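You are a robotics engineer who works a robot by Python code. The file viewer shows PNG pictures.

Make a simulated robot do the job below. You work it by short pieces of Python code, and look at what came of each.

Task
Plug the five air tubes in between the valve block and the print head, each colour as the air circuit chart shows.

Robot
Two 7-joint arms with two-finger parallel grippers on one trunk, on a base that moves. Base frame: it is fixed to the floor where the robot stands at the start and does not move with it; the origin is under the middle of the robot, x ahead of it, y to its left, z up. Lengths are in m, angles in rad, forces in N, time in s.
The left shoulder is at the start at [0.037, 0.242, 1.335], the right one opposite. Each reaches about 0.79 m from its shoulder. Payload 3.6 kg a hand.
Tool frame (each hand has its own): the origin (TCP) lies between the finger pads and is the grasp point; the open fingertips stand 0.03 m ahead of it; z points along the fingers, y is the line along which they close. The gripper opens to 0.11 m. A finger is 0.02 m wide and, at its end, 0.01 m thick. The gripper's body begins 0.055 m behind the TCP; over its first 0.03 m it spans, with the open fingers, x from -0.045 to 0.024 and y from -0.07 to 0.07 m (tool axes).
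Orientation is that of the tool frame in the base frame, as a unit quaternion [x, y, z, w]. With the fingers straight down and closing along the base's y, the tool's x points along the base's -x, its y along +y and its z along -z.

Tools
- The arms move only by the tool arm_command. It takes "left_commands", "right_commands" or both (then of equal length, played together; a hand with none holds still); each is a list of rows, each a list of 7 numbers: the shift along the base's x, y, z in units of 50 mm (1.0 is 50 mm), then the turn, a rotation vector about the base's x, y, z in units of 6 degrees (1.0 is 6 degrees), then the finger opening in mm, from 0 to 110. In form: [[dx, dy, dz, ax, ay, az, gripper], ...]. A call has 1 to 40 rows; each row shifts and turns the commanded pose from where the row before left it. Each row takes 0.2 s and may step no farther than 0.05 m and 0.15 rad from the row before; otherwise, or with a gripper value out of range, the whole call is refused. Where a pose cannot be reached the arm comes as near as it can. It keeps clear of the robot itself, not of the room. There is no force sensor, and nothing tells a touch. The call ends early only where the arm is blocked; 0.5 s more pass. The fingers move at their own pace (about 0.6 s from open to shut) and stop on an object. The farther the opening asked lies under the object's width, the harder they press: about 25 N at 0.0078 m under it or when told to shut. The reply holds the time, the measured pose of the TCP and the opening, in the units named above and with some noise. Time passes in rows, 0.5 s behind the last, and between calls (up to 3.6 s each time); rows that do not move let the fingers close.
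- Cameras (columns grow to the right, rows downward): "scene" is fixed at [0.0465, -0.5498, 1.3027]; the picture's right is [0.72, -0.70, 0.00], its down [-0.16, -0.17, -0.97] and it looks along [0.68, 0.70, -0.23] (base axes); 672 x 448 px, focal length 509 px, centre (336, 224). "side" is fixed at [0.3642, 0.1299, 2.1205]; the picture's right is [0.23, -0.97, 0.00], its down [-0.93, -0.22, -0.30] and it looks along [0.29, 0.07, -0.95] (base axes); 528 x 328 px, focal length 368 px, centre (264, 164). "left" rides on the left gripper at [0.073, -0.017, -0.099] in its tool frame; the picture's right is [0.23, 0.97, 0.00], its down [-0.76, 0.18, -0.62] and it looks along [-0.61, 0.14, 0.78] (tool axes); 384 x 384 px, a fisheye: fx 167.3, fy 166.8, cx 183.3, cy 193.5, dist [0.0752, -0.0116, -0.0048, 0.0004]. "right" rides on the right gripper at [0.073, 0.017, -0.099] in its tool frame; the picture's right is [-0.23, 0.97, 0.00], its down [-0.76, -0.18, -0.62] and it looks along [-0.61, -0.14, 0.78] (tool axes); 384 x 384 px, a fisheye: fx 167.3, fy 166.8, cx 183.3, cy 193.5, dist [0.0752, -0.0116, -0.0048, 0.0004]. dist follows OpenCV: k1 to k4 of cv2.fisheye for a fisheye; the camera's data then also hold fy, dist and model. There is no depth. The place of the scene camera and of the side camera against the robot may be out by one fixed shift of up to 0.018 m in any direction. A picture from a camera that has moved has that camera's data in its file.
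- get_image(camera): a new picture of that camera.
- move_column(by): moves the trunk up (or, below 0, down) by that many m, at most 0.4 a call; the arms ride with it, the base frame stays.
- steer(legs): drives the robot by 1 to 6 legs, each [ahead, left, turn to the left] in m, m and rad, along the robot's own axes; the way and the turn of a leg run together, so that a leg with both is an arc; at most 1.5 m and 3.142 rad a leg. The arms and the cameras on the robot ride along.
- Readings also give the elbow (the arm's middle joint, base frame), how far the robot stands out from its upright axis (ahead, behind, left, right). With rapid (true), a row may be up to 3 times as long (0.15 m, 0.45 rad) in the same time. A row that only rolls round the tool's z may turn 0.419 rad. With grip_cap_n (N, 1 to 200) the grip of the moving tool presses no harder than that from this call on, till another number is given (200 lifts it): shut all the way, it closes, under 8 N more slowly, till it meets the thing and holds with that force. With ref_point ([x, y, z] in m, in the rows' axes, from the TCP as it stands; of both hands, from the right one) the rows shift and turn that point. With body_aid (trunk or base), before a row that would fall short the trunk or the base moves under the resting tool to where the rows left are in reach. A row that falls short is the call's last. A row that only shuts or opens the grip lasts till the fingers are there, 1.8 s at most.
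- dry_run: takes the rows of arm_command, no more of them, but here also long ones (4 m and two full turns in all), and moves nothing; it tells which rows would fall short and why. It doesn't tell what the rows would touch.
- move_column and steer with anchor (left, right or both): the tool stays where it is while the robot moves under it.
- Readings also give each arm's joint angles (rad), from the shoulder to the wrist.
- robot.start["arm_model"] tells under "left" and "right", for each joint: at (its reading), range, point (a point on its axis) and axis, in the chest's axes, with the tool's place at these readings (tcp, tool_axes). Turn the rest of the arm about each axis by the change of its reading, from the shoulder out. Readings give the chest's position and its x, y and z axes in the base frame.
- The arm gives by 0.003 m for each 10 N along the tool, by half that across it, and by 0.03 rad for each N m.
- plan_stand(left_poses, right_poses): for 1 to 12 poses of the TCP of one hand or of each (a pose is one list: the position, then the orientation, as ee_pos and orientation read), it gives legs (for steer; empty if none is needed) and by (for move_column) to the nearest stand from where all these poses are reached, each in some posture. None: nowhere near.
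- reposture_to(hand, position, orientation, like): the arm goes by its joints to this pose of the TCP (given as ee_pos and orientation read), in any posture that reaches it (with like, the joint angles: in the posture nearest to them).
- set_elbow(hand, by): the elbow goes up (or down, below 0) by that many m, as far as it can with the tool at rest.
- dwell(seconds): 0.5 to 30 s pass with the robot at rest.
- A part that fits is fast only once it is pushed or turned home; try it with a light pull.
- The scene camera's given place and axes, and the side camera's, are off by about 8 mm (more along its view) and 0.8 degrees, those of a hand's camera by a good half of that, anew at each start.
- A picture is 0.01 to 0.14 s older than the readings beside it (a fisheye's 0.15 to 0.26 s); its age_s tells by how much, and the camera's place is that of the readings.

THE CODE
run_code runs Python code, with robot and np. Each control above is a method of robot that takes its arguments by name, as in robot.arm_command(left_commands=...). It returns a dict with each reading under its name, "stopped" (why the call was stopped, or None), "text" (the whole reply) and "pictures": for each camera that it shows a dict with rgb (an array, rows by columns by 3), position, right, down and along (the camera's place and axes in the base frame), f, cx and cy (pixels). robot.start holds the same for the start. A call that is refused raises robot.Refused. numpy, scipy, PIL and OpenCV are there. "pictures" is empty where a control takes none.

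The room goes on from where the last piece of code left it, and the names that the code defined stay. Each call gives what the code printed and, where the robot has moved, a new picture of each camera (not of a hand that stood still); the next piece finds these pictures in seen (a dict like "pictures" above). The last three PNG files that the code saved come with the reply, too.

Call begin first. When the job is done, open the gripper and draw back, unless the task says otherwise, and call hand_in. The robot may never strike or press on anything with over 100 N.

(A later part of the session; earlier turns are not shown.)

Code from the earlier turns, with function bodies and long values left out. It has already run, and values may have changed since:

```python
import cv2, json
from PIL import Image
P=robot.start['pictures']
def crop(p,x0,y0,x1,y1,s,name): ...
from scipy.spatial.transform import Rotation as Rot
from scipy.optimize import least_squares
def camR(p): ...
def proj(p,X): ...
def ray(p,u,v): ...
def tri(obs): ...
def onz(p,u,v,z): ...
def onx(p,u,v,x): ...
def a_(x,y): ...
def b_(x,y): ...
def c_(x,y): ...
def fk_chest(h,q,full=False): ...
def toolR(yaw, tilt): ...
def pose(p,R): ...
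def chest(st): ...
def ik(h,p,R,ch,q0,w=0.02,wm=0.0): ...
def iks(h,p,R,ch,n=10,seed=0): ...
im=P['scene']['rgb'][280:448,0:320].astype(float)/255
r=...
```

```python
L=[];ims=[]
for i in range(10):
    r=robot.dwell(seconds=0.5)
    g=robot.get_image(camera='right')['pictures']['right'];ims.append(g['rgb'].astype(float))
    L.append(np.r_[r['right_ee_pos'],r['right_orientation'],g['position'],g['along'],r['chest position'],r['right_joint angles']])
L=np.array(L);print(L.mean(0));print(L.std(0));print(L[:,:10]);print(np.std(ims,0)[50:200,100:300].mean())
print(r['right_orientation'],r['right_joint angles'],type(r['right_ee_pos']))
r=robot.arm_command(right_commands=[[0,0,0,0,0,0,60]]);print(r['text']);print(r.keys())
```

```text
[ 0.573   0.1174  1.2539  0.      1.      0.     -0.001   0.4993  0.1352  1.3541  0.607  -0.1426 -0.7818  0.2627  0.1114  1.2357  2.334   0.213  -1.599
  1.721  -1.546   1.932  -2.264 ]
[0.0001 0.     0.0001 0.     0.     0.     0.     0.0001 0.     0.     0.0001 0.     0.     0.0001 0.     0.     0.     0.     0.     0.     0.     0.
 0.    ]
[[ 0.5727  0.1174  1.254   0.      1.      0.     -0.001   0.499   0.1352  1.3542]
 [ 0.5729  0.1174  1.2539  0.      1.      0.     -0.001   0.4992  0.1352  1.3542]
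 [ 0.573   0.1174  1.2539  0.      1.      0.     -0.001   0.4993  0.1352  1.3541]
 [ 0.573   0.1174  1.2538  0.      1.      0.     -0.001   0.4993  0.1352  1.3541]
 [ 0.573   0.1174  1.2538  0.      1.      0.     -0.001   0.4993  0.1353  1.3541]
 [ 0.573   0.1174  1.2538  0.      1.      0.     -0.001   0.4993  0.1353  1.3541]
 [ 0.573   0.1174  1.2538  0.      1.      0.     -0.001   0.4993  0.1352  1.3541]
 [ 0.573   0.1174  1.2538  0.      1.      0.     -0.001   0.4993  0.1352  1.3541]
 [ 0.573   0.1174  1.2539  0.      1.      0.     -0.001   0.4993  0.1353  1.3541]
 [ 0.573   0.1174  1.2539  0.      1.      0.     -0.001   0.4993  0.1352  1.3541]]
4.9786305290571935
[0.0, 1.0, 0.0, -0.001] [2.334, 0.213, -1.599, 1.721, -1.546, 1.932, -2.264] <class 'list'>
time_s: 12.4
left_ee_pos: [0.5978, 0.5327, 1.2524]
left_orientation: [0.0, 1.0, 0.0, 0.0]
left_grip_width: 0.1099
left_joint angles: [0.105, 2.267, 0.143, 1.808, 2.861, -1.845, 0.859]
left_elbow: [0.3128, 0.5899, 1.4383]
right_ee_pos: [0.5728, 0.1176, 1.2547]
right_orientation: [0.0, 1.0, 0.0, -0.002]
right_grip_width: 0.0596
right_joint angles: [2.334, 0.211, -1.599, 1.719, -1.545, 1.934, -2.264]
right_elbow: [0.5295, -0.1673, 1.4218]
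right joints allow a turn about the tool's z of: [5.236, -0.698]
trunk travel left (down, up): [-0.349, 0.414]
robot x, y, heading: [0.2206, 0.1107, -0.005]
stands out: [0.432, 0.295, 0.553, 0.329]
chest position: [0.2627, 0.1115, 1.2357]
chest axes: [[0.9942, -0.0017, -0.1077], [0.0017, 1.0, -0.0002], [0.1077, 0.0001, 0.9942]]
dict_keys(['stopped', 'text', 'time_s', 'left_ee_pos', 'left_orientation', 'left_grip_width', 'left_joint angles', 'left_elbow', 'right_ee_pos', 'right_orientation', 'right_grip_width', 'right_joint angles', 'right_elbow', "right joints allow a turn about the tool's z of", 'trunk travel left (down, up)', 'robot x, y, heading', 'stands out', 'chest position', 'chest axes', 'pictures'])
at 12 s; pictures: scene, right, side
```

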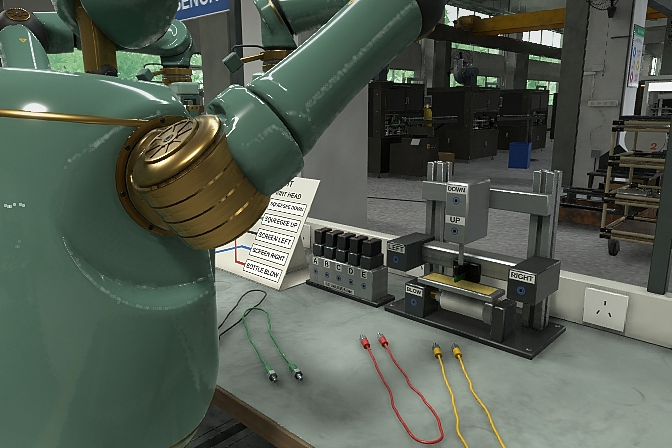

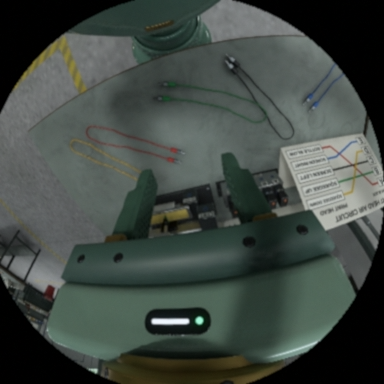

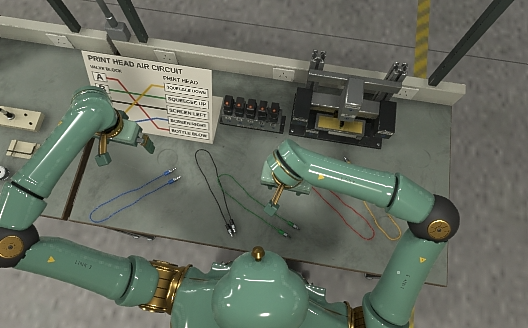

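```python
ST={'last':r};GR={'left':110,'right':60}
def upd(r):
    if 'left_ee_pos' in r: ST['last']=r
    if r.get('stopped'): print('STOPPED:',r['stopped'])
    return r
def cur(h):
    s=ST['last'];return np.array(s[h+'_ee_pos']),Rot.from_quat(s[h+'_orientation']).as_matrix()
def yt(R):
    hd=-R[:,0]*np.cos(0)+0
    yaw=np.degrees(np.arctan2(-R[0,1],R[1,1]))
    f=np.array([np.cos(np.radians(yaw)),np.sin(np.radians(yaw)),0])
    return round(yaw,2),round(np.degrees(np.arctan2(R[:,2]@f,-R[2,2])),2),round(np.degrees(np.arcsin(R[2,1])),2)
def show(h):
    s=ST['last'];p,R=cur(h);print(h,p,'yaw,tilt,roll',*yt(R),'grip',s[h+'_grip_width'],'q',np.round(s[h+'_joint angles'],2),'elb',np.round(s[h+'_elbow'],2))
def rows_to(p0,R0,p1,R1,g,v=0.03,w=0.12,n=None):
    d=np.array(p1)-p0;rv=Rot.from_matrix(R1@R0.T).as_rotvec()
    if n is None:n=max(1,int(np.ceil(max(np.linalg.norm(d)/v,np.linalg.norm(rv)/w))))
    return [list(map(float,np.r_[d/n/0.05,np.degrees(rv)/n/6,g]))]*n
def send(h,rows,**k):
    r=None
    for i in range(0,len(rows),40):
        r=upd(robot.arm_command(**{h+'_commands':rows[i:i+40]},**k))
        if r['stopped']:break
    GR[h]=rows[-1][6]
    return r
def goto(h,p=None,R=None,g=None,v=0.03,w=0.12,quiet=False,**k):
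    p0,R0=cur(h);p=p0 if p is None else np.array(p,float);R=R0 if R is None else R;g=GR[h] if g is None else g
    r=send(h,rows_to(p0,R0,p,R,g,v,w),**k)
    e=np.linalg.norm(cur(h)[0]-p)
    if e>0.004: print('!! off by',cur(h)[0]-p);print(r['text'][:400])
    if not quiet:show(h)
    return r
def rel(h,d=(0,0,0),rv=(0,0,0),g=None,v=0.02,w=0.1,n=None,quiet=False,**k):
    g=GR[h] if g is None else g
    r=send(h,rows_to(np.zeros(3),np.eye(3),d,Rot.from_rotvec(np.radians(rv)).as_matrix(),g,v,w,n),**k)
    if not quiet:show(h)
    return r
def grip(h,g,**k): return rel(h,g=g,**k)
def repost(h,p,R,like=None):
    kw={} if like is None else {'like':list(map(float,like))}
    r=upd(robot.reposture_to(hand=h,position=list(map(float,p)),orientation=list(map(float,Rot.from_matrix(R).as_quat())),**kw));show(h);return r
def snap(cam,n=4):
    ims=[]
    for i in range(n):
        upd(robot.dwell(seconds=0.5));g=robot.get_image(camera=cam)['pictures'][cam];ims.append(g['rgb'].astype(np.float32))
    g=dict(g);g['f32']=np.mean(ims,0);g['rgb']=np.clip(g['f32'],0,255).astype(np.uint8);g['cam']=cam
    if cam in('left','right'): g['tcp']=cur(cam)
    return g
ch=chest(ST['last'])
for h,p in (('right',(0.62,-0.15,1.15)),('left',(0.6,0.42,1.17))):
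    q,e,m,el=ik(h,p,toolR(3,33),ch,np.array([1.0,0.6,-1.0,2.0,1.3,-1.6,1.2]));print(q,e,m,el)
    repost(h,p,toolR(3,33),q)
```

```text
[ 1.454   1.1971 -0.983   2.4913  1.9577 -2.0249  1.8257] 2.4087563231381263e-06 0.021946054419739625 [ 0.4179 -0.4123  1.2192]
right [ 0.6195 -0.1509  1.1499] yaw,tilt,roll 3.07 33.14 0.28 grip 0.0596 q [ 1.49  1.21 -1.01  2.5   1.96 -2.    1.82] elb [ 0.42 -0.42  1.22]
[ 1.4231  1.3743 -0.852   2.5115  2.0679 -2.0313  1.7997] 2.634880853515328e-06 0.001815052498749914 [0.3677 0.6545 1.2316]
left [0.6006 0.4201 1.1697] yaw,tilt,roll 2.9 32.99 0.1 grip 0.1099 q [ 1.42  1.37 -0.83  2.51  2.09 -2.05  1.81] elb [0.37 0.65 1.23]
at 20 s; pictures: scene, right, left, side
```

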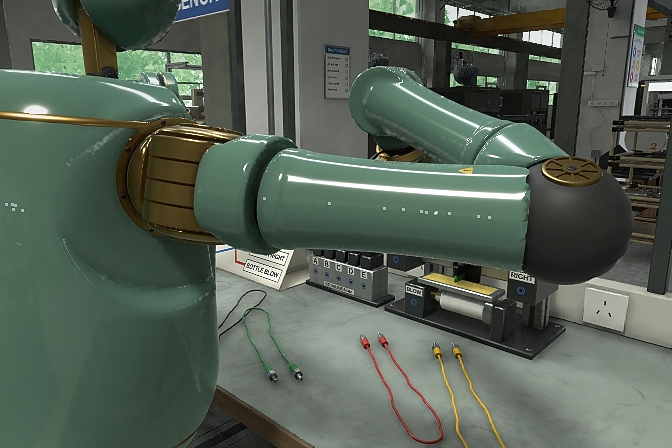

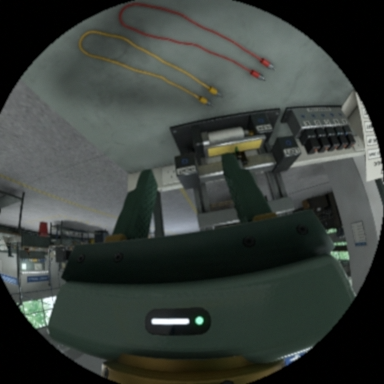

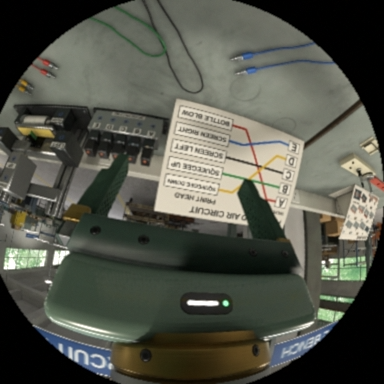

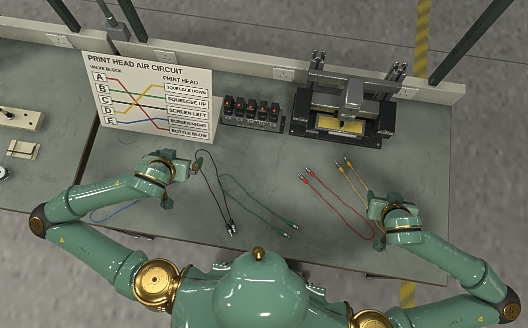

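```python
def vcam(p,target,fov=60,size=800,up=(0,0,1),h=None):
    a=np.array(target,float)-p['position'];a/=np.linalg.norm(a);rt=np.cross(a,up);rt/=np.linalg.norm(rt);dn=np.cross(a,rt)
    h=h or size
    return dict(position=p['position'],right=rt,down=dn,along=a,f=size/2/np.tan(np.radians(fov/2)),cx=size/2,cy=h/2,w=size,h=h)
def warp(p,pts,shape):
    uv=proj(p,pts).astype(np.float32).reshape(shape+(2,))
    src=p.get('f32',p['rgb']).astype(np.float32)
    return cv2.remap(src,uv[...,0],uv[...,1],cv2.INTER_CUBIC)
def rect(p,target,fov=60,size=800,up=(0,0,1),h=None,gam=0.8):
    v=vcam(p,target,fov,size,up,h);U,V=np.meshgrid(np.arange(v['w']),np.arange(v['h']))
    d=np.c_[(U.ravel()-v['cx'])/v['f'],(V.ravel()-v['cy'])/v['f'],np.ones(U.size)]@camR(v).T
    v['rgb']=(255*(np.clip(warp(p,d+p['position'],U.shape),0,255)/255)**gam).astype(np.uint8)
    return v
def save(im,name): Image.fromarray(im['rgb'] if isinstance(im,dict) else im).save(name)
PORT=dict(A=(0.8761,0.3868,0.882),E=(0.8862,0.2232,0.883),DOWN=(0.8951,-0.0109,1.1198),UP=(0.8962,-0.0099,1.0576),LEFT=(0.8878,0.1283,0.9703),RIGHT=(0.9044,-0.1529,0.9708),BLOW=(0.893,0.0821,0.8817))
PORT={k:np.array(v) for k,v in PORT.items()}
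for i,k in enumerate('BCD'):PORT[k]=PORT['A']+(PORT['E']-PORT['A'])*(i+1)/4
goto('right',(0.79,0.03,0.97),toolR(3,33),110)
goto('left',(0.77,0.29,0.94),toolR(3,33),110)
V={'left':[],'right':[]}
V['right'].append(snap('right'));V['left'].append(snap('left'))
save(rect(V['right'][-1],(0.89,0.05,0.9),100,1100,h=800),'a.png');save(rect(V['left'][-1],(0.88,0.29,0.9),100,1100,h=800),'b.png')
```

```text
right [0.7898 0.0309 0.9707] yaw,tilt,roll 2.94 32.66 -0.15 grip 0.1096 q [ 1.19  0.4  -1.25  1.68  1.17 -1.76  1.65] elb [ 0.55 -0.23  1.1 ]
left [0.7688 0.2914 0.9397] yaw,tilt,roll 3.09 32.77 -0.07 grip 0.1099 q [ 1.02  0.65 -1.14  1.84  1.09 -1.71  1.63] elb [0.5  0.52 1.08]
at 29 s; pictures: scene, right, left, side, a.png, b.png
```

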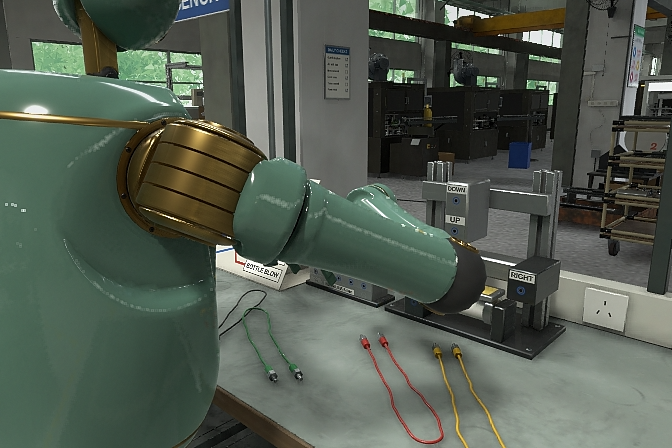

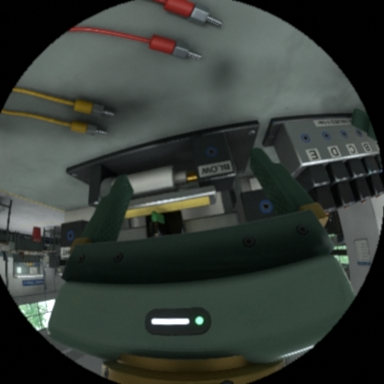

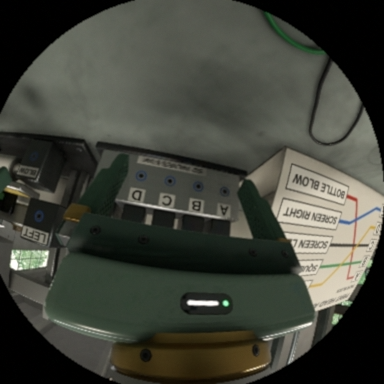

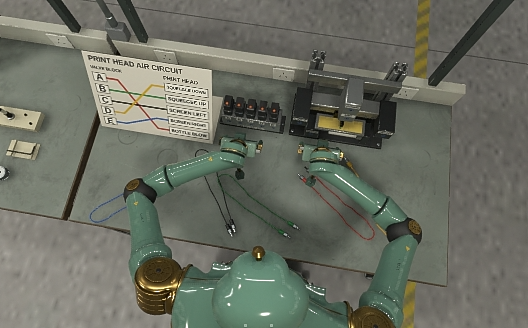

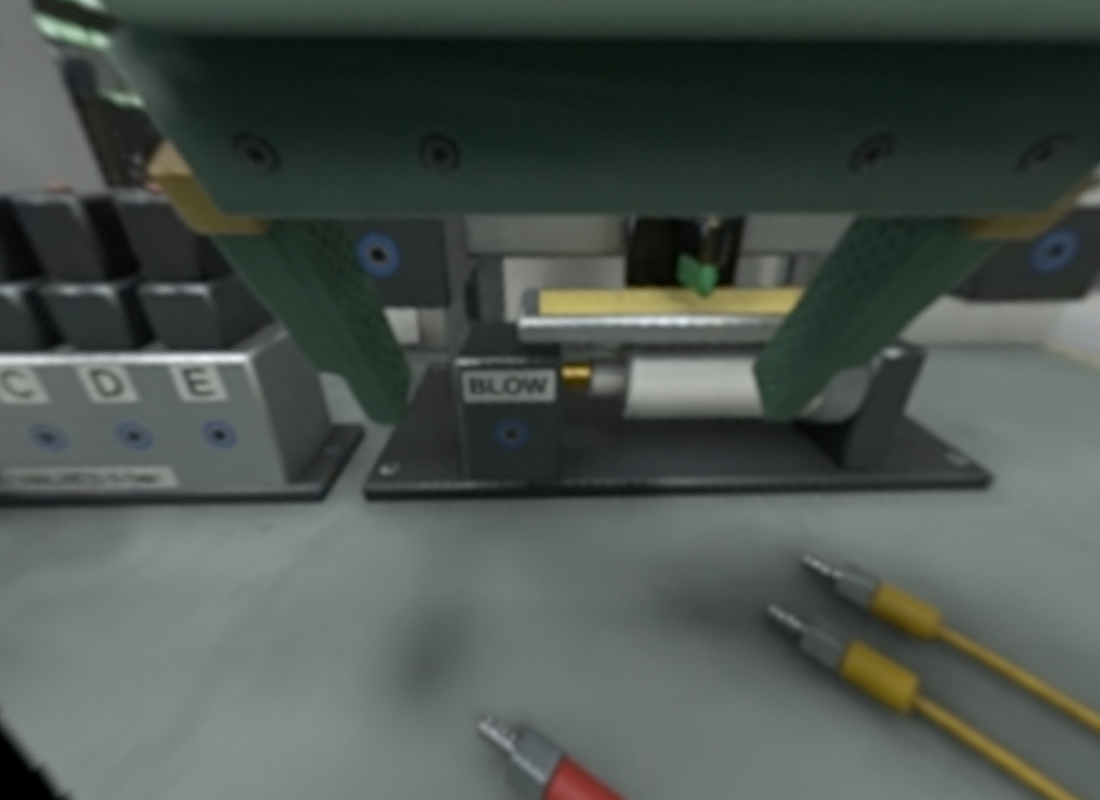

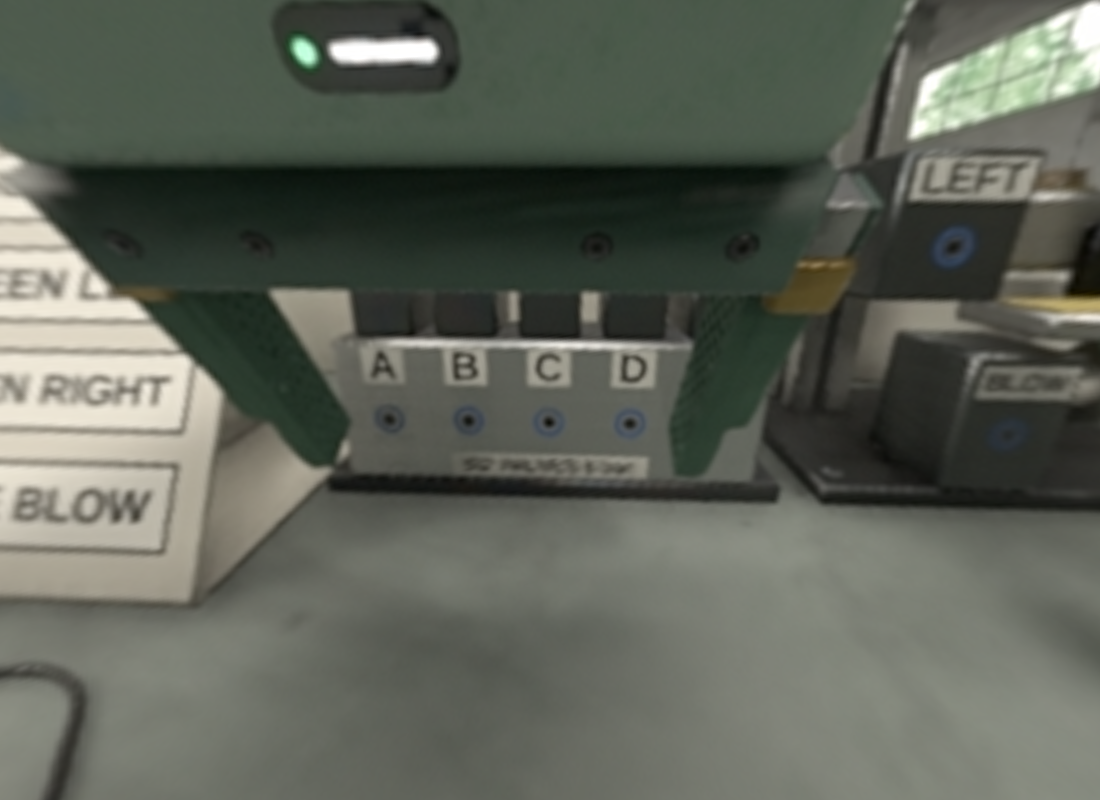

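```python
from scipy import ndimage as ndi
YAW=3.7
def frame(yaw=None):
    a=np.radians(YAW if yaw is None else yaw);return np.array([np.cos(a),np.sin(a),0]),np.array([-np.sin(a),np.cos(a),0]),np.array([0,0,1.])
def patch(p,X,e1,e2,half=0.02,res=0.00025,half2=None):
    s=np.arange(-half,half+res/2,res);t=s if half2 is None else np.arange(-half2,half2+res/2,res);U,W=np.meshgrid(s,t)
    return warp(p,X+np.outer(U.ravel(),e1)+np.outer(W.ravel(),e2),U.shape)
def det_port(p,X,search=0.012,rr=0.0072):
    n,l,u=frame();res=0.00025;K=44
    half=search+K*res
    im=patch(p,X,-l,-u,half,res);bl=im[...,2]-(im[...,0]+im[...,1])/2;lum=im.mean(2)
    s=np.arange(-K,K+1)*res;Rr=np.hypot(*np.meshgrid(s,s));M=(Rr<=K*res)
    t1=np.exp(-((Rr-rr)/0.0018)**2/2);t1=(t1-t1[M].mean())*M
    c=cv2.matchTemplate(bl.astype(np.float32),t1.astype(np.float32),cv2.TM_CCORR)/np.sum(t1**2)
    t2=-np.exp(-(Rr/0.002)**2/2);M2=Rr<0.0055;t2=(t2-t2[M2].mean())*M2
    c2=cv2.matchTemplate(lum.astype(np.float32),t2.astype(np.float32),cv2.TM_CCORR)/np.sum(t2**2)
    i,j=np.unravel_index(np.argmax(c),c.shape);N=(c.shape[0]-1)/2
    if min(i,j)<1 or max(i,j)>c.shape[0]-2:return None
    def sub(c,i,j):
        f=lambda a,b,d:0.5*(a-d)/(a-2*b+d)
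        return np.array([j+f(c[i,j-1],c[i,j],c[i,j+1]),i+f(c[i-1,j],c[i,j],c[i+1,j])])
    a=sub(c,i,j)
    mm=np.full(c2.shape,-1e9);mm[max(1,i-8):min(i+9,c.shape[0]-1),max(1,j-8):min(j+9,c.shape[0]-1)]=0
    i2,j2=np.unravel_index(np.argmax(c2+mm),c.shape);b=sub(c2,i2,j2)
    Xa=X-l*(a[0]-N)*res-u*(a[1]-N)*res;Xb=X-l*(b[0]-N)*res-u*(b[1]-N)*res
    vis=cv2.resize(np.clip(255*(np.clip(im,0,255)/255)**0.7,0,255).astype(np.uint8),None,fx=1,fy=1)
    cv2.drawMarker(vis,(int(round(a[0]+K)),int(round(a[1]+K))),(255,255,0),cv2.MARKER_CROSS,8)
    return dict(uv=proj(p,Xa)[0],uv2=proj(p,Xb)[0],X=Xa,X2=Xb,s=c[i,j],s2=c2[i2,j2],vis=vis)
def tile(ims,n=6):
    h=max(i.shape[0] for i in ims);w=max(i.shape[1] for i in ims);o=np.zeros((h*((len(ims)+n-1)//n),w*min(n,len(ims)),3),np.uint8)
    for k,i in enumerate(ims):o[k//n*h:k//n*h+i.shape[0],k%n*w:k%n*w+i.shape[1]]=i
    return o
T=[]
for h,ks in(('right',['BLOW','LEFT','RIGHT','E','D','C']),('left',['A','B','C','D','LEFT','BLOW'])):
    for k in ks:
        d=det_port(V[h][-1],PORT[k])
        if d:print(h,k,(d['X']-PORT[k])*1000,(d['X2']-d['X'])*1000,d['s'].round(1),d['s2'].round(1));T.append(d['vis'])
        else:print(h,k,None)
save(tile(T),'a.png')
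save(rect(V['right'][-1],(0.76,0.06,0.845),40,900,up=(1,0,0)),'b.png')
```

```text
right BLOW [  0.6523 -10.0868  -5.0221] [-0.0097  0.1496 -0.2023] 12.3 22.4
right LEFT [ 0.0184 -0.285   3.9865] [-0.0049  0.0755  0.0318] 26.2 52.1
right RIGHT None
right E [-0.609   9.4179 -4.8222] [-0.013   0.2015 -0.3368] 10.8 48.6
right D None
right C None
left A [ 0.6285 -9.7182  5.4193] [-0.0177  0.2738 -0.3819] 5.8 41.9
left B [  0.7519 -11.628    4.8456] [ 0.0054 -0.0833 -0.1502] 10.9 50.5
left C None
left D [ 0.2582 -3.9923  0.1244] [-0.1194  1.8459 -1.4405] 3.4 1.6
left LEFT None
left BLOW None
at 29 s; pictures: a.png, b.png
```

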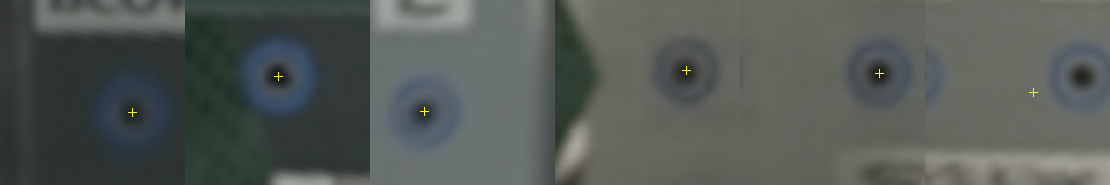

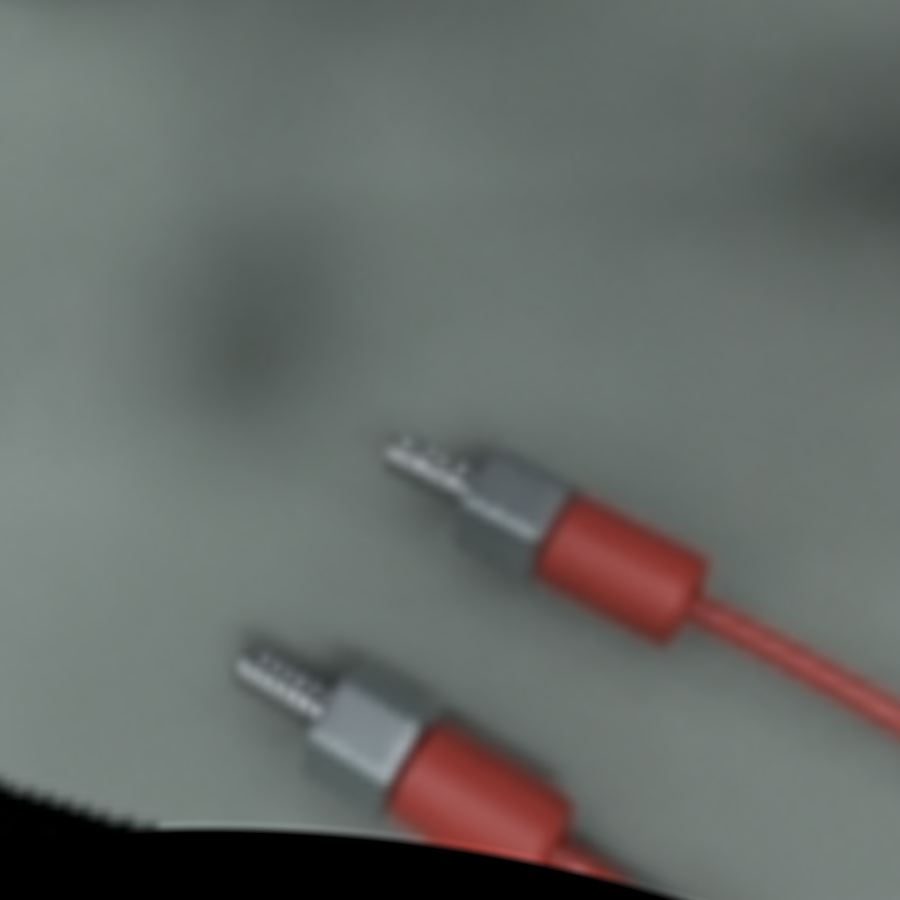

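```python
def toolR3(yaw,tilt,roll=0):
    return Rot.from_euler('z',yaw,degrees=True).as_matrix()@Rot.from_euler('x',roll,degrees=True).as_matrix()@toolR(0,tilt)
goto('left',(0.64,0.45,1.08),toolR(3,33),110)
for p,a in [((0.80,0.12,0.94),(3,33,0)),((0.79,0.14,0.97),(30,40,0)),((0.79,0.08,0.98),(-20,30,15)),((0.80,-0.08,0.98),(3,40,-20)),((0.81,-0.15,0.99),(3,33,0)),((0.80,-0.12,1.0),(35,30,10)),((0.80,-0.04,1.08),(3,33,25)),((0.81,-0.01,1.14),(3,33,0)),((0.80,0.02,1.16),(-20,30,0)),((0.79,-0.05,1.13),(30,45,0)),((0.72,0.0,1.05),(3,45,0))]:
    r=goto('right',p,toolR3(*a),110)
    if r['stopped']:break
    V['right'].append(snap('right',3))
save(tile([v['rgb'] for v in V['right']],4),'a.png')
```

```text
!! off by [ 0.0011 -0.0023  0.0036]
time_s: 31.5
left_ee_pos: [0.6411, 0.4477, 1.0836]
left_orientation: [-0.025, 0.958, 0.007, 0.285]
left_grip_width: 0.1099
left_joint angles: [1.072, 1.435, -0.892, 2.417, 1.578, -1.639, 1.524]
left_elbow: [0.3469, 0.6593, 1.2129]
right_ee_pos: [0.7898, 0.0308, 0.9707]
right_orientation: [-0.025, 0.959, 0.008, 0.282]
right_grip_width: 0.1096
right_joint angles: [1.189, 0.401, -1.257, 1.674, 1.161,
left [0.6411 0.4477 1.0836] yaw,tilt,roll 2.98 33.13 -0.05 grip 0.1099 q [ 1.07  1.44 -0.89  2.42  1.58 -1.64  1.52] elb [0.35 0.66 1.21]
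right [0.7992 0.1212 0.9408] yaw,tilt,roll 3.02 33.02 -0.3 grip 0.1096 q [ 1.18  0.12 -1.31  1.38  1.03 -1.69  1.66] elb [ 0.56 -0.14  1.09]
right [0.7891 0.14   0.9678] yaw,tilt,roll 30.04 40.04 -0.21 grip 0.1096 q [ 1.21  0.26 -1.34  1.56  1.02 -1.34  1.16] elb [ 0.56 -0.18  1.1 ]
right [0.7931 0.0804 0.98  ] yaw,tilt,roll -20.27 30.52 15.29 grip 0.1096 q [ 1.14  0.24 -1.16  1.59  1.12 -1.84  2.13] elb [ 0.55 -0.18  1.09]
right [ 0.7978 -0.0799  0.9779] yaw,tilt,roll 3.29 41.89 -20.32 grip 0.1096 q [ 1.19  0.61 -1.32  1.8   1.   -1.86  1.53] elb [ 0.53 -0.29  1.11]
right [ 0.8079 -0.1503  0.9918] yaw,tilt,roll 2.72 32.99 -0.09 grip 0.1096 q [ 1.19  0.85 -1.16  1.74  1.28 -1.48  1.25] elb [ 0.49 -0.35  1.14]
right [ 0.8019 -0.1191  1.002 ] yaw,tilt,roll 35.14 30.69 10.28 grip 0.1096 q [ 1.19  0.83 -1.07  1.56  1.79 -1.36  0.43] elb [ 0.49 -0.35  1.14]
right [ 0.8002 -0.0396  1.0764] yaw,tilt,roll 3.4 35.77 25.05 grip 0.1096 q [ 1.31  0.75 -1.11  1.8   1.51 -1.36  1.43] elb [ 0.52 -0.32  1.16]
!! off by [ 0.0019 -0.0016  0.0037]
time_s: 54.0
left_ee_pos: [0.6405, 0.4465, 1.0838]
left_orientation: [-0.024, 0.959, 0.006, 0.284]
left_grip_width: 0.1099
left_joint angles: [1.072, 1.433, -0.892, 2.416, 1.58, -1.641, 1.524]
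left_elbow: [0.3502, 0.6596, 1.2134]
right_ee_pos: [0.8119, -0.0116, 1.1437]
right_orientation: [-0.023, 0.959, 0.007, 0.282]
right_grip_width: 0.1096
right_joint angles: [1.641, 0.51, -1.297, 1.67, 1.656, -
right [ 0.8119 -0.0116  1.1437] yaw,tilt,roll 2.76 32.77 0.03 grip 0.1096 q [ 1.64  0.51 -1.3   1.67  1.66 -1.88  1.64] elb [ 0.57 -0.26  1.23]
right [0.7982 0.0196 1.1576] yaw,tilt,roll -20.24 30.32 -0.25 grip 0.1096 q [ 1.81  0.33 -1.47  1.54  1.88 -2.1   2.22] elb [ 0.58 -0.2   1.28]
right [ 0.7895 -0.0493  1.1295] yaw,tilt,roll 30.25 44.96 0.03 grip 0.1096 q [ 1.41  0.82 -1.12  1.92  1.49 -1.4   0.93] elb [ 0.51 -0.34  1.19]
right [0.7184 0.0017 1.0517] yaw,tilt,roll 2.92 45.18 0.15 grip 0.1096 q [ 1.32  0.62 -1.35  2.18  1.19 -1.96  2.02] elb [ 0.54 -0.29  1.14]
at 64 s; pictures: scene, right, left, side, a.png
```

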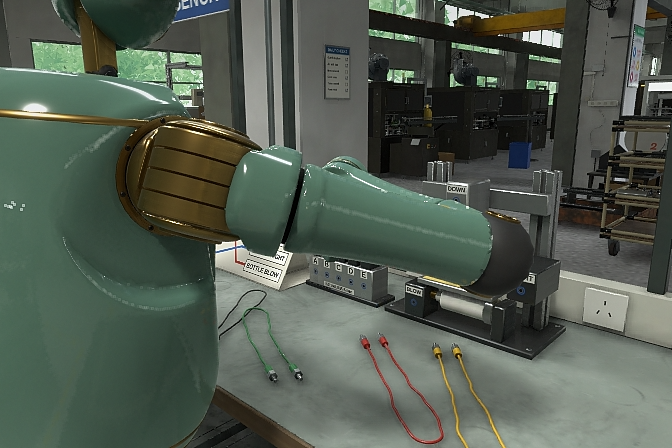

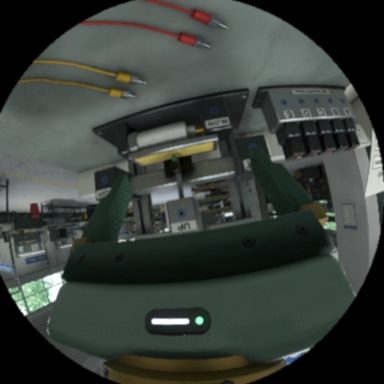

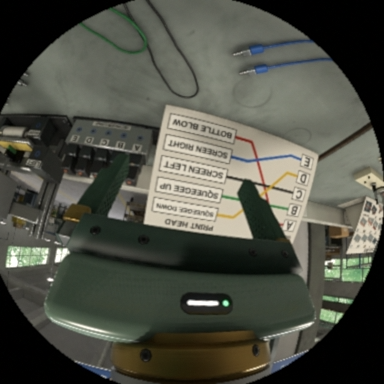

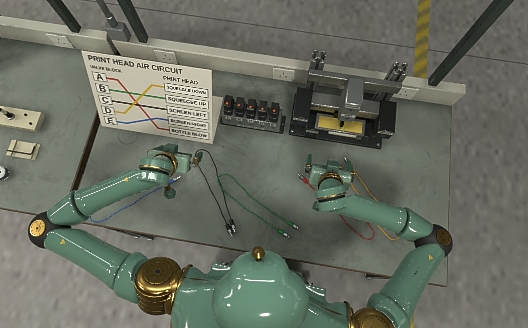

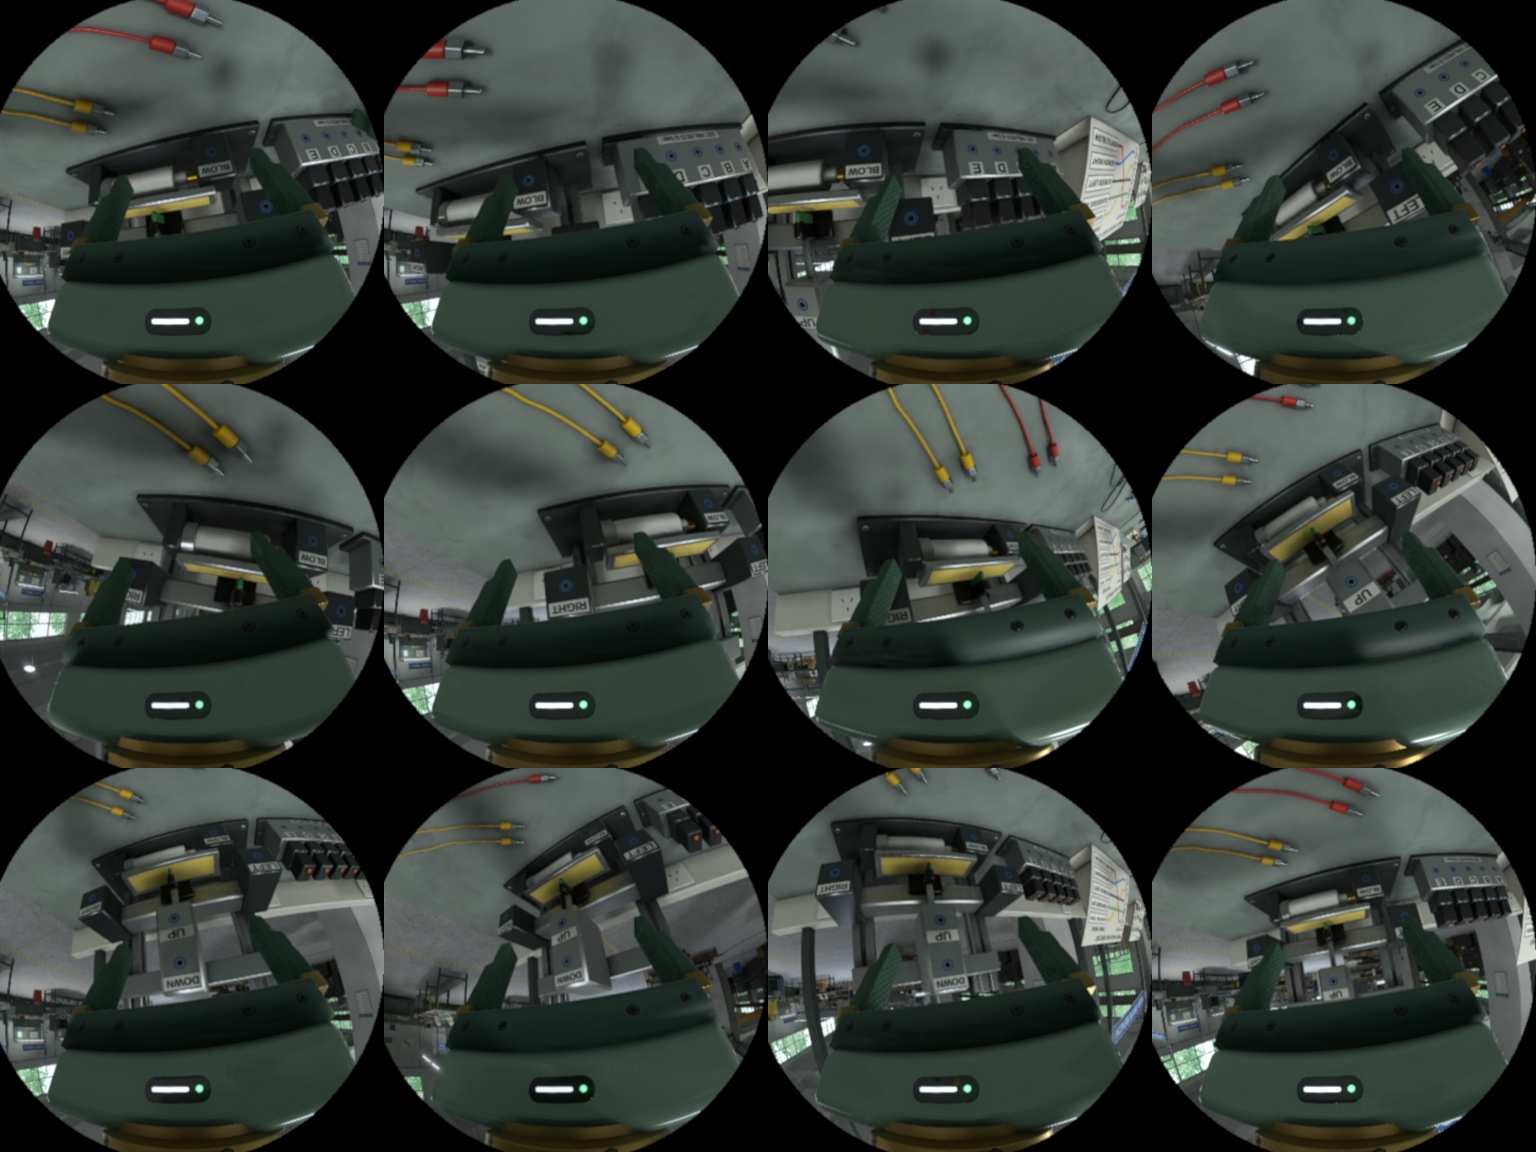

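```python
goto('right',(0.68,-0.22,1.08),toolR(3,33),110)
goto('left',(0.72,0.32,1.0),toolR(3,33),110)
for p,a in [((0.81,0.30,0.91),(3,35,0)),((0.81,0.22,0.92),(-25,35,0)),((0.79,0.28,0.94),(30,40,0)),((0.80,0.25,0.95),(3,33,25)),((0.80,0.25,0.97),(3,40,-25)),((0.81,0.13,0.99),(3,33,0)),((0.79,0.14,0.95),(-30,45,0)),((0.79,0.10,1.1),(-25,35,-10)),((0.74,0.2,1.02),(15,25,0)),((0.75,0.33,0.93),(-10,45,0))]:
    r=goto('left',p,toolR3(*a),110)
    if r['stopped']:break
    V['left'].append(snap('left',3))
save(tile([v['rgb'] for v in V['left']],4),'a.png')
```

```text
!! off by [ 0.0036  0.003  -0.0028]
time_s: 66.5
left_ee_pos: [0.6405, 0.4466, 1.0838]
left_orientation: [-0.024, 0.959, 0.006, 0.284]
left_grip_width: 0.1099
left_joint angles: [1.072, 1.435, -0.892, 2.416, 1.58, -1.641, 1.524]
left_elbow: [0.3502, 0.6596, 1.2134]
right_ee_pos: [0.6836, -0.217, 1.0772]
right_orientation: [-0.022, 0.959, 0.008, 0.281]
right_grip_width: 0.1096
right_joint angles: [1.29, 1.332, -1.121, 2.25, 1.569, -1
right [ 0.6836 -0.217   1.0772] yaw,tilt,roll 2.68 32.67 0.17 grip 0.1096 q [ 1.29  1.33 -1.12  2.25  1.57 -1.55  1.34] elb [ 0.38 -0.43  1.21]
!! off by [-0.0006 -0.0009 -0.0055]
time_s: 68.2
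left_ee_pos: [0.7194, 0.3191, 0.9945]
left_orientation: [-0.025, 0.959, 0.007, 0.284]
left_grip_width: 0.1099
left_joint angles: [1.049, 0.824, -1.096, 2.124, 1.274, -1.883, 1.77]
left_elbow: [0.4764, 0.5638, 1.1073]
right_ee_pos: [0.6833, -0.2166, 1.0783]
right_orientation: [-0.022, 0.959, 0.008, 0.281]
right_grip_width: 0.1096
right_joint angles: [1.292, 1.33, -1.121, 2.251, 1.571, 
left [0.7194 0.3191 0.9945] yaw,tilt,roll 2.97 32.99 -0.04 grip 0.1099 q [ 1.05  0.82 -1.1   2.12  1.27 -1.88  1.77] elb [0.48 0.56 1.11]
left [0.8095 0.3027 0.9121] yaw,tilt,roll 3.15 34.81 0.09 grip 0.1099 q [ 1.01  0.61 -1.15  1.64  0.96 -1.5   1.47] elb [0.5  0.51 1.08]
!! off by [-0.0019  0.0045 -0.0003]
time_s: 72.5
left_ee_pos: [0.8081, 0.2245, 0.9197]
left_orientation: [0.198, 0.933, -0.062, 0.293]
left_grip_width: 0.1099
left_joint angles: [1.082, 0.536, -1.225, 1.585, 1.08, -1.265, 0.972]
left_elbow: [0.5232, 0.4884, 1.0845]
right_ee_pos: [0.6821, -0.214, 1.0793]
right_orientation: [-0.022, 0.959, 0.007, 0.282]
right_grip_width: 0.1096
right_joint angles: [1.288, 1.33, -1.122, 2.25, 1.566, -1
left [0.8081 0.2245 0.9197] yaw,tilt,roll -23.96 34.86 0.02 grip 0.1099 q [ 1.08  0.54 -1.23  1.58  1.08 -1.26  0.97] elb [0.52 0.49 1.08]
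!! off by [ 0.0028 -0.0058  0.0006]
time_s: 76.1
left_ee_pos: [0.7928, 0.2742, 0.9406]
left_orientation: [-0.233, 0.909, 0.086, 0.334]
left_grip_width: 0.1099
left_joint angles: [0.976, 0.403, -1.091, 1.658, 0.934, -2.08, 2.136]
left_elbow: [0.5186, 0.4518, 1.0515]
right_ee_pos: [0.6846, -0.2169, 1.0789]
right_orientation: [-0.022, 0.959, 0.008, 0.281]
right_grip_width: 0.1096
right_joint angles: [1.292, 1.33, -1.121, 2.251, 1.571, 
left [0.7928 0.2742 0.9406] yaw,tilt,roll 28.77 40.36 0.04 grip 0.1099 q [ 0.98  0.4  -1.09  1.66  0.93 -2.08  2.14] elb [0.52 0.45 1.05]
left [0.8009 0.2494 0.9499] yaw,tilt,roll 2.72 35.9 25.14 grip 0.1099 q [ 1.1   0.31 -1.21  1.54  1.07 -2.19  1.66] elb [0.55 0.42 1.08]
left [0.8005 0.2513 0.9703] yaw,tilt,roll 3.06 42.61 -24.92 grip 0.1099 q [ 0.89  0.63 -0.94  1.82  0.94 -1.28  1.55] elb [0.48 0.52 1.06]
left [0.8091 0.1297 0.9876] yaw,tilt,roll 3.02 33.02 -0.3 grip 0.1099 q [ 1.17  0.14 -1.13  1.46  1.1  -1.92  1.74] elb [0.56 0.37 1.09]
left [0.7885 0.1415 0.9517] yaw,tilt,roll -29.94 45.13 0.14 grip 0.1099 q [ 1.06  0.44 -1.24  1.7   0.87 -1.23  1.07] elb [0.53 0.46 1.07]
left [0.7887 0.1019 1.0975] yaw,tilt,roll -25.01 35.16 -9.79 grip 0.1099 q [ 1.38  0.29 -1.12  1.62  1.48 -1.66  1.3 ] elb [0.58 0.42 1.16]
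left [0.7417 0.1991 1.0215] yaw,tilt,roll 15.12 25.01 -0.29 grip 0.1099 q [ 1.43  0.42 -1.4   1.8   1.64 -2.09  2.28] elb [0.57 0.46 1.17]
left [0.7499 0.3327 0.9303] yaw,tilt,roll -10.08 45.0 -0.05 grip 0.1099 q [ 1.05  0.94 -1.37  2.    0.72 -1.17  1.46] elb [0.46 0.59 1.12]
at 100 s; pictures: scene, right, left, side, a.png
```

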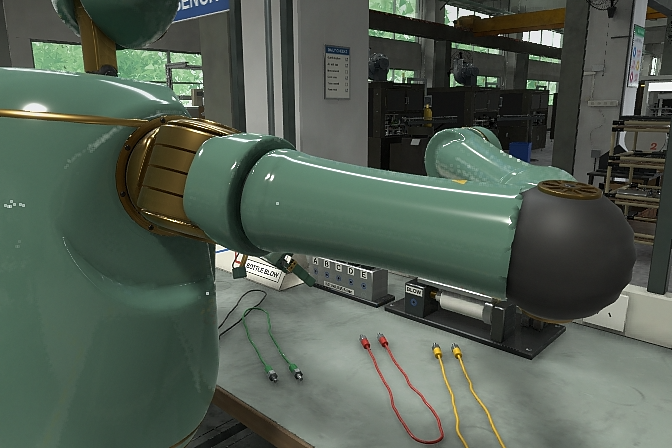

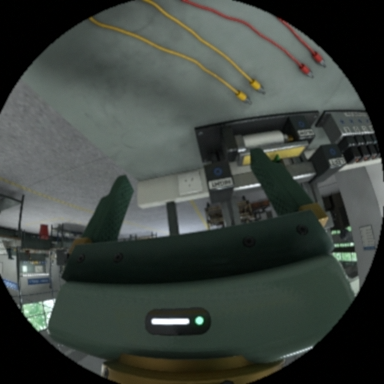

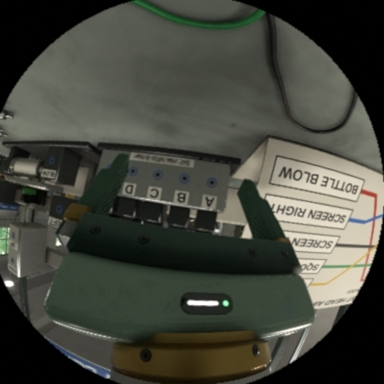

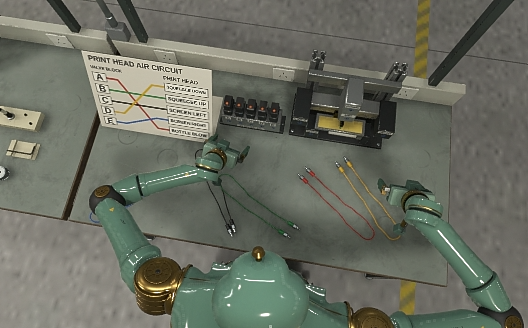

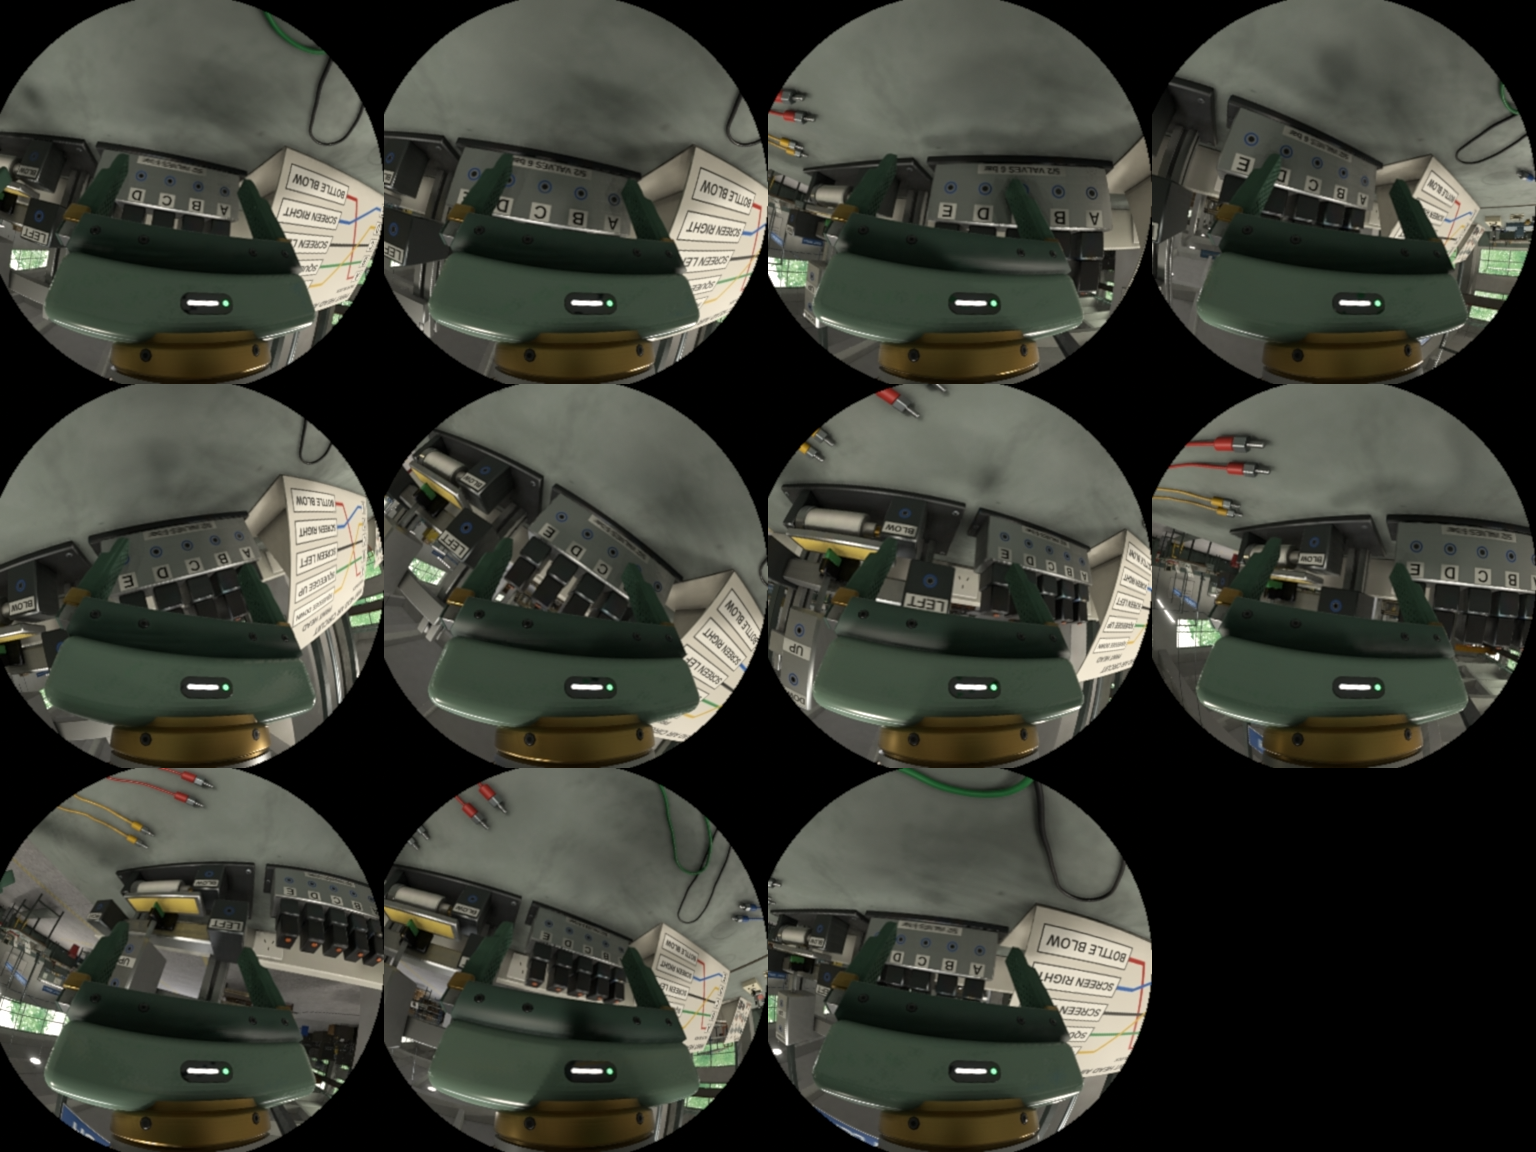

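```python
MOUNT={'left':np.zeros(6),'right':np.zeros(6)}
def fix(p,m=None,e=None):
    cam=p['cam'];m=MOUNT[cam] if m is None else m
    pos=p.get('pos0',p['position']);R=p.get('R0',camR(p))
    q=dict(p);q['pos0']=pos;q['R0']=R
    pos=pos+R@m[:3];R=R@Rot.from_rotvec(m[3:]).as_matrix()
    if e is not None: pos=pos+e[:3];R=Rot.from_rotvec(e[3:]).as_matrix()@R
    q['position']=pos;q['right'],q['down'],q['along']=R.T
    return q
KEYS=list(PORT)
def collect(search):
    O=[]
    for h in V:
        for i,v in enumerate(V[h]):
            f=fix(v)
            for k in KEYS:
                uv=proj(f,PORT[k])[0];d=PORT[k]-f['position']
                if np.hypot(*(uv-[190,193]))>178 or d[0]/np.linalg.norm(d)<0.55 or np.linalg.norm(d)>0.33:continue
                d=det_port(f,PORT[k],search)
                if d and d['s']>4 and d['s2']>12 and np.linalg.norm(d['X']-d['X2'])<0.001:O.append((h,i,k,d['uv'],d['uv2'],d['vis']))
    return O
def BA(O,per=True,use=3):
    vs=sorted({(o[0],o[1]) for o in O});x0=np.r_[MOUNT['left'],MOUNT['right'],np.ravel([PORT[k] for k in KEYS]),np.zeros(6*len(vs) if per else 0)]
    def f(x,raw=False):
        M={'left':x[:6],'right':x[6:12]};Pp=dict(zip(KEYS,x[12:42].reshape(-1,3)));E=x[42:].reshape(-1,6);res=[]
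        F={v:fix(V[v[0]][v[1]],M[v[0]],E[j] if per else None) for j,v in enumerate(vs)}
        for o in O:res.append(proj(F[o[:2]],Pp[o[2]])[0]-o[use])
        if raw:return np.array(res)
        pr=[x[:3]/0.005,x[3:6]/0.008,x[6:9]/0.005,x[9:12]/0.008,(x[12:42]-x0[12:42])/0.05]
        if per:pr+=[E[:,:3].ravel()/0.0007,E[:,3:].ravel()/0.002]
        return np.r_[np.ravel(res)/(0.2 if per else 0.8),np.concatenate(pr)]
    s=least_squares(f,x0,loss='soft_l1',f_scale=1.5,x_scale=0.001,max_nfev=30);x=s.x
    MOUNT['left'],MOUNT['right']=x[:6],x[6:12]
    for k,X in zip(KEYS,x[12:42].reshape(-1,3)):PORT[k]=X
    R_=f(x,True);print(len(O),'obs; median',np.median(np.linalg.norm(R_,axis=1)),'max',np.linalg.norm(R_,axis=1).max())
    sd=np.sqrt(np.diag(np.linalg.inv(s.jac.T@s.jac)))
    return x,R_,sd
O=collect(0.019);x,R_,sd=BA(O,False)
O=collect(0.008);x,R_,sd=BA(O,False)
O=collect(0.005);x,R_,sd=BA(O,True)
for h in MOUNT:print(h,MOUNT[h][:3]*1000,np.degrees(MOUNT[h][3:]))
print('sd',sd[:12]*1000)
for j,k in enumerate(KEYS):print(k,PORT[k],sd[12+3*j:15+3*j]*1000,sum(o[2]==k for o in O))
print(x[42:].reshape(-1,6).std(0)*1000)
save(tile([o[5] for o in O],12),'a.png')
```

```text
62 obs; median 0.37547619587276715 max 21.032092394047744
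88 obs; median 0.4397475586770567 max 1.7611916981979088
87 obs; median 0.06205632112355259 max 0.3899378001539313
left [-1.3505 -2.5714 -9.7219] [-0.2021 -0.3643  0.0782]
right [-2.2144 -0.632   1.926 ] [-0.3775 -0.1708  0.2745]
sd [0.7061 1.0015 0.7403 2.2301 2.6013 1.9465 0.7751 1.0874 0.825  2.6692 2.795  1.8538]
A [0.8524 0.3643 0.8972] [1.1876 0.893  1.0334] 7
E [0.8608 0.2045 0.8964] [0.8357 0.6714 0.9634] 10
DOWN [ 0.8721 -0.025   1.1259] [0.9153 0.7895 1.0083] 3
UP [ 0.8723 -0.025   1.0659] [0.84   0.7369 0.9752] 7
LEFT [0.8652 0.1146 0.9792] [0.7546 0.6625 0.93  ] 14
RIGHT [ 0.8803 -0.1644  0.9786] [1.4103 0.842  1.1577] 4
BLOW [0.8682 0.0649 0.8941] [0.8007 0.691  1.0058] 13
B [0.8545 0.3244 0.8967] [1.0666 0.7982 1.006 ] 8
C [0.8564 0.2844 0.897 ] [0.9785 0.7284 0.9869] 9
D [0.8588 0.2445 0.8965] [0.895  0.6914 0.9745] 12
[0.4374 0.3787 0.4806 0.633  0.648  0.7646]
at 100 s; pictures: a.png
```

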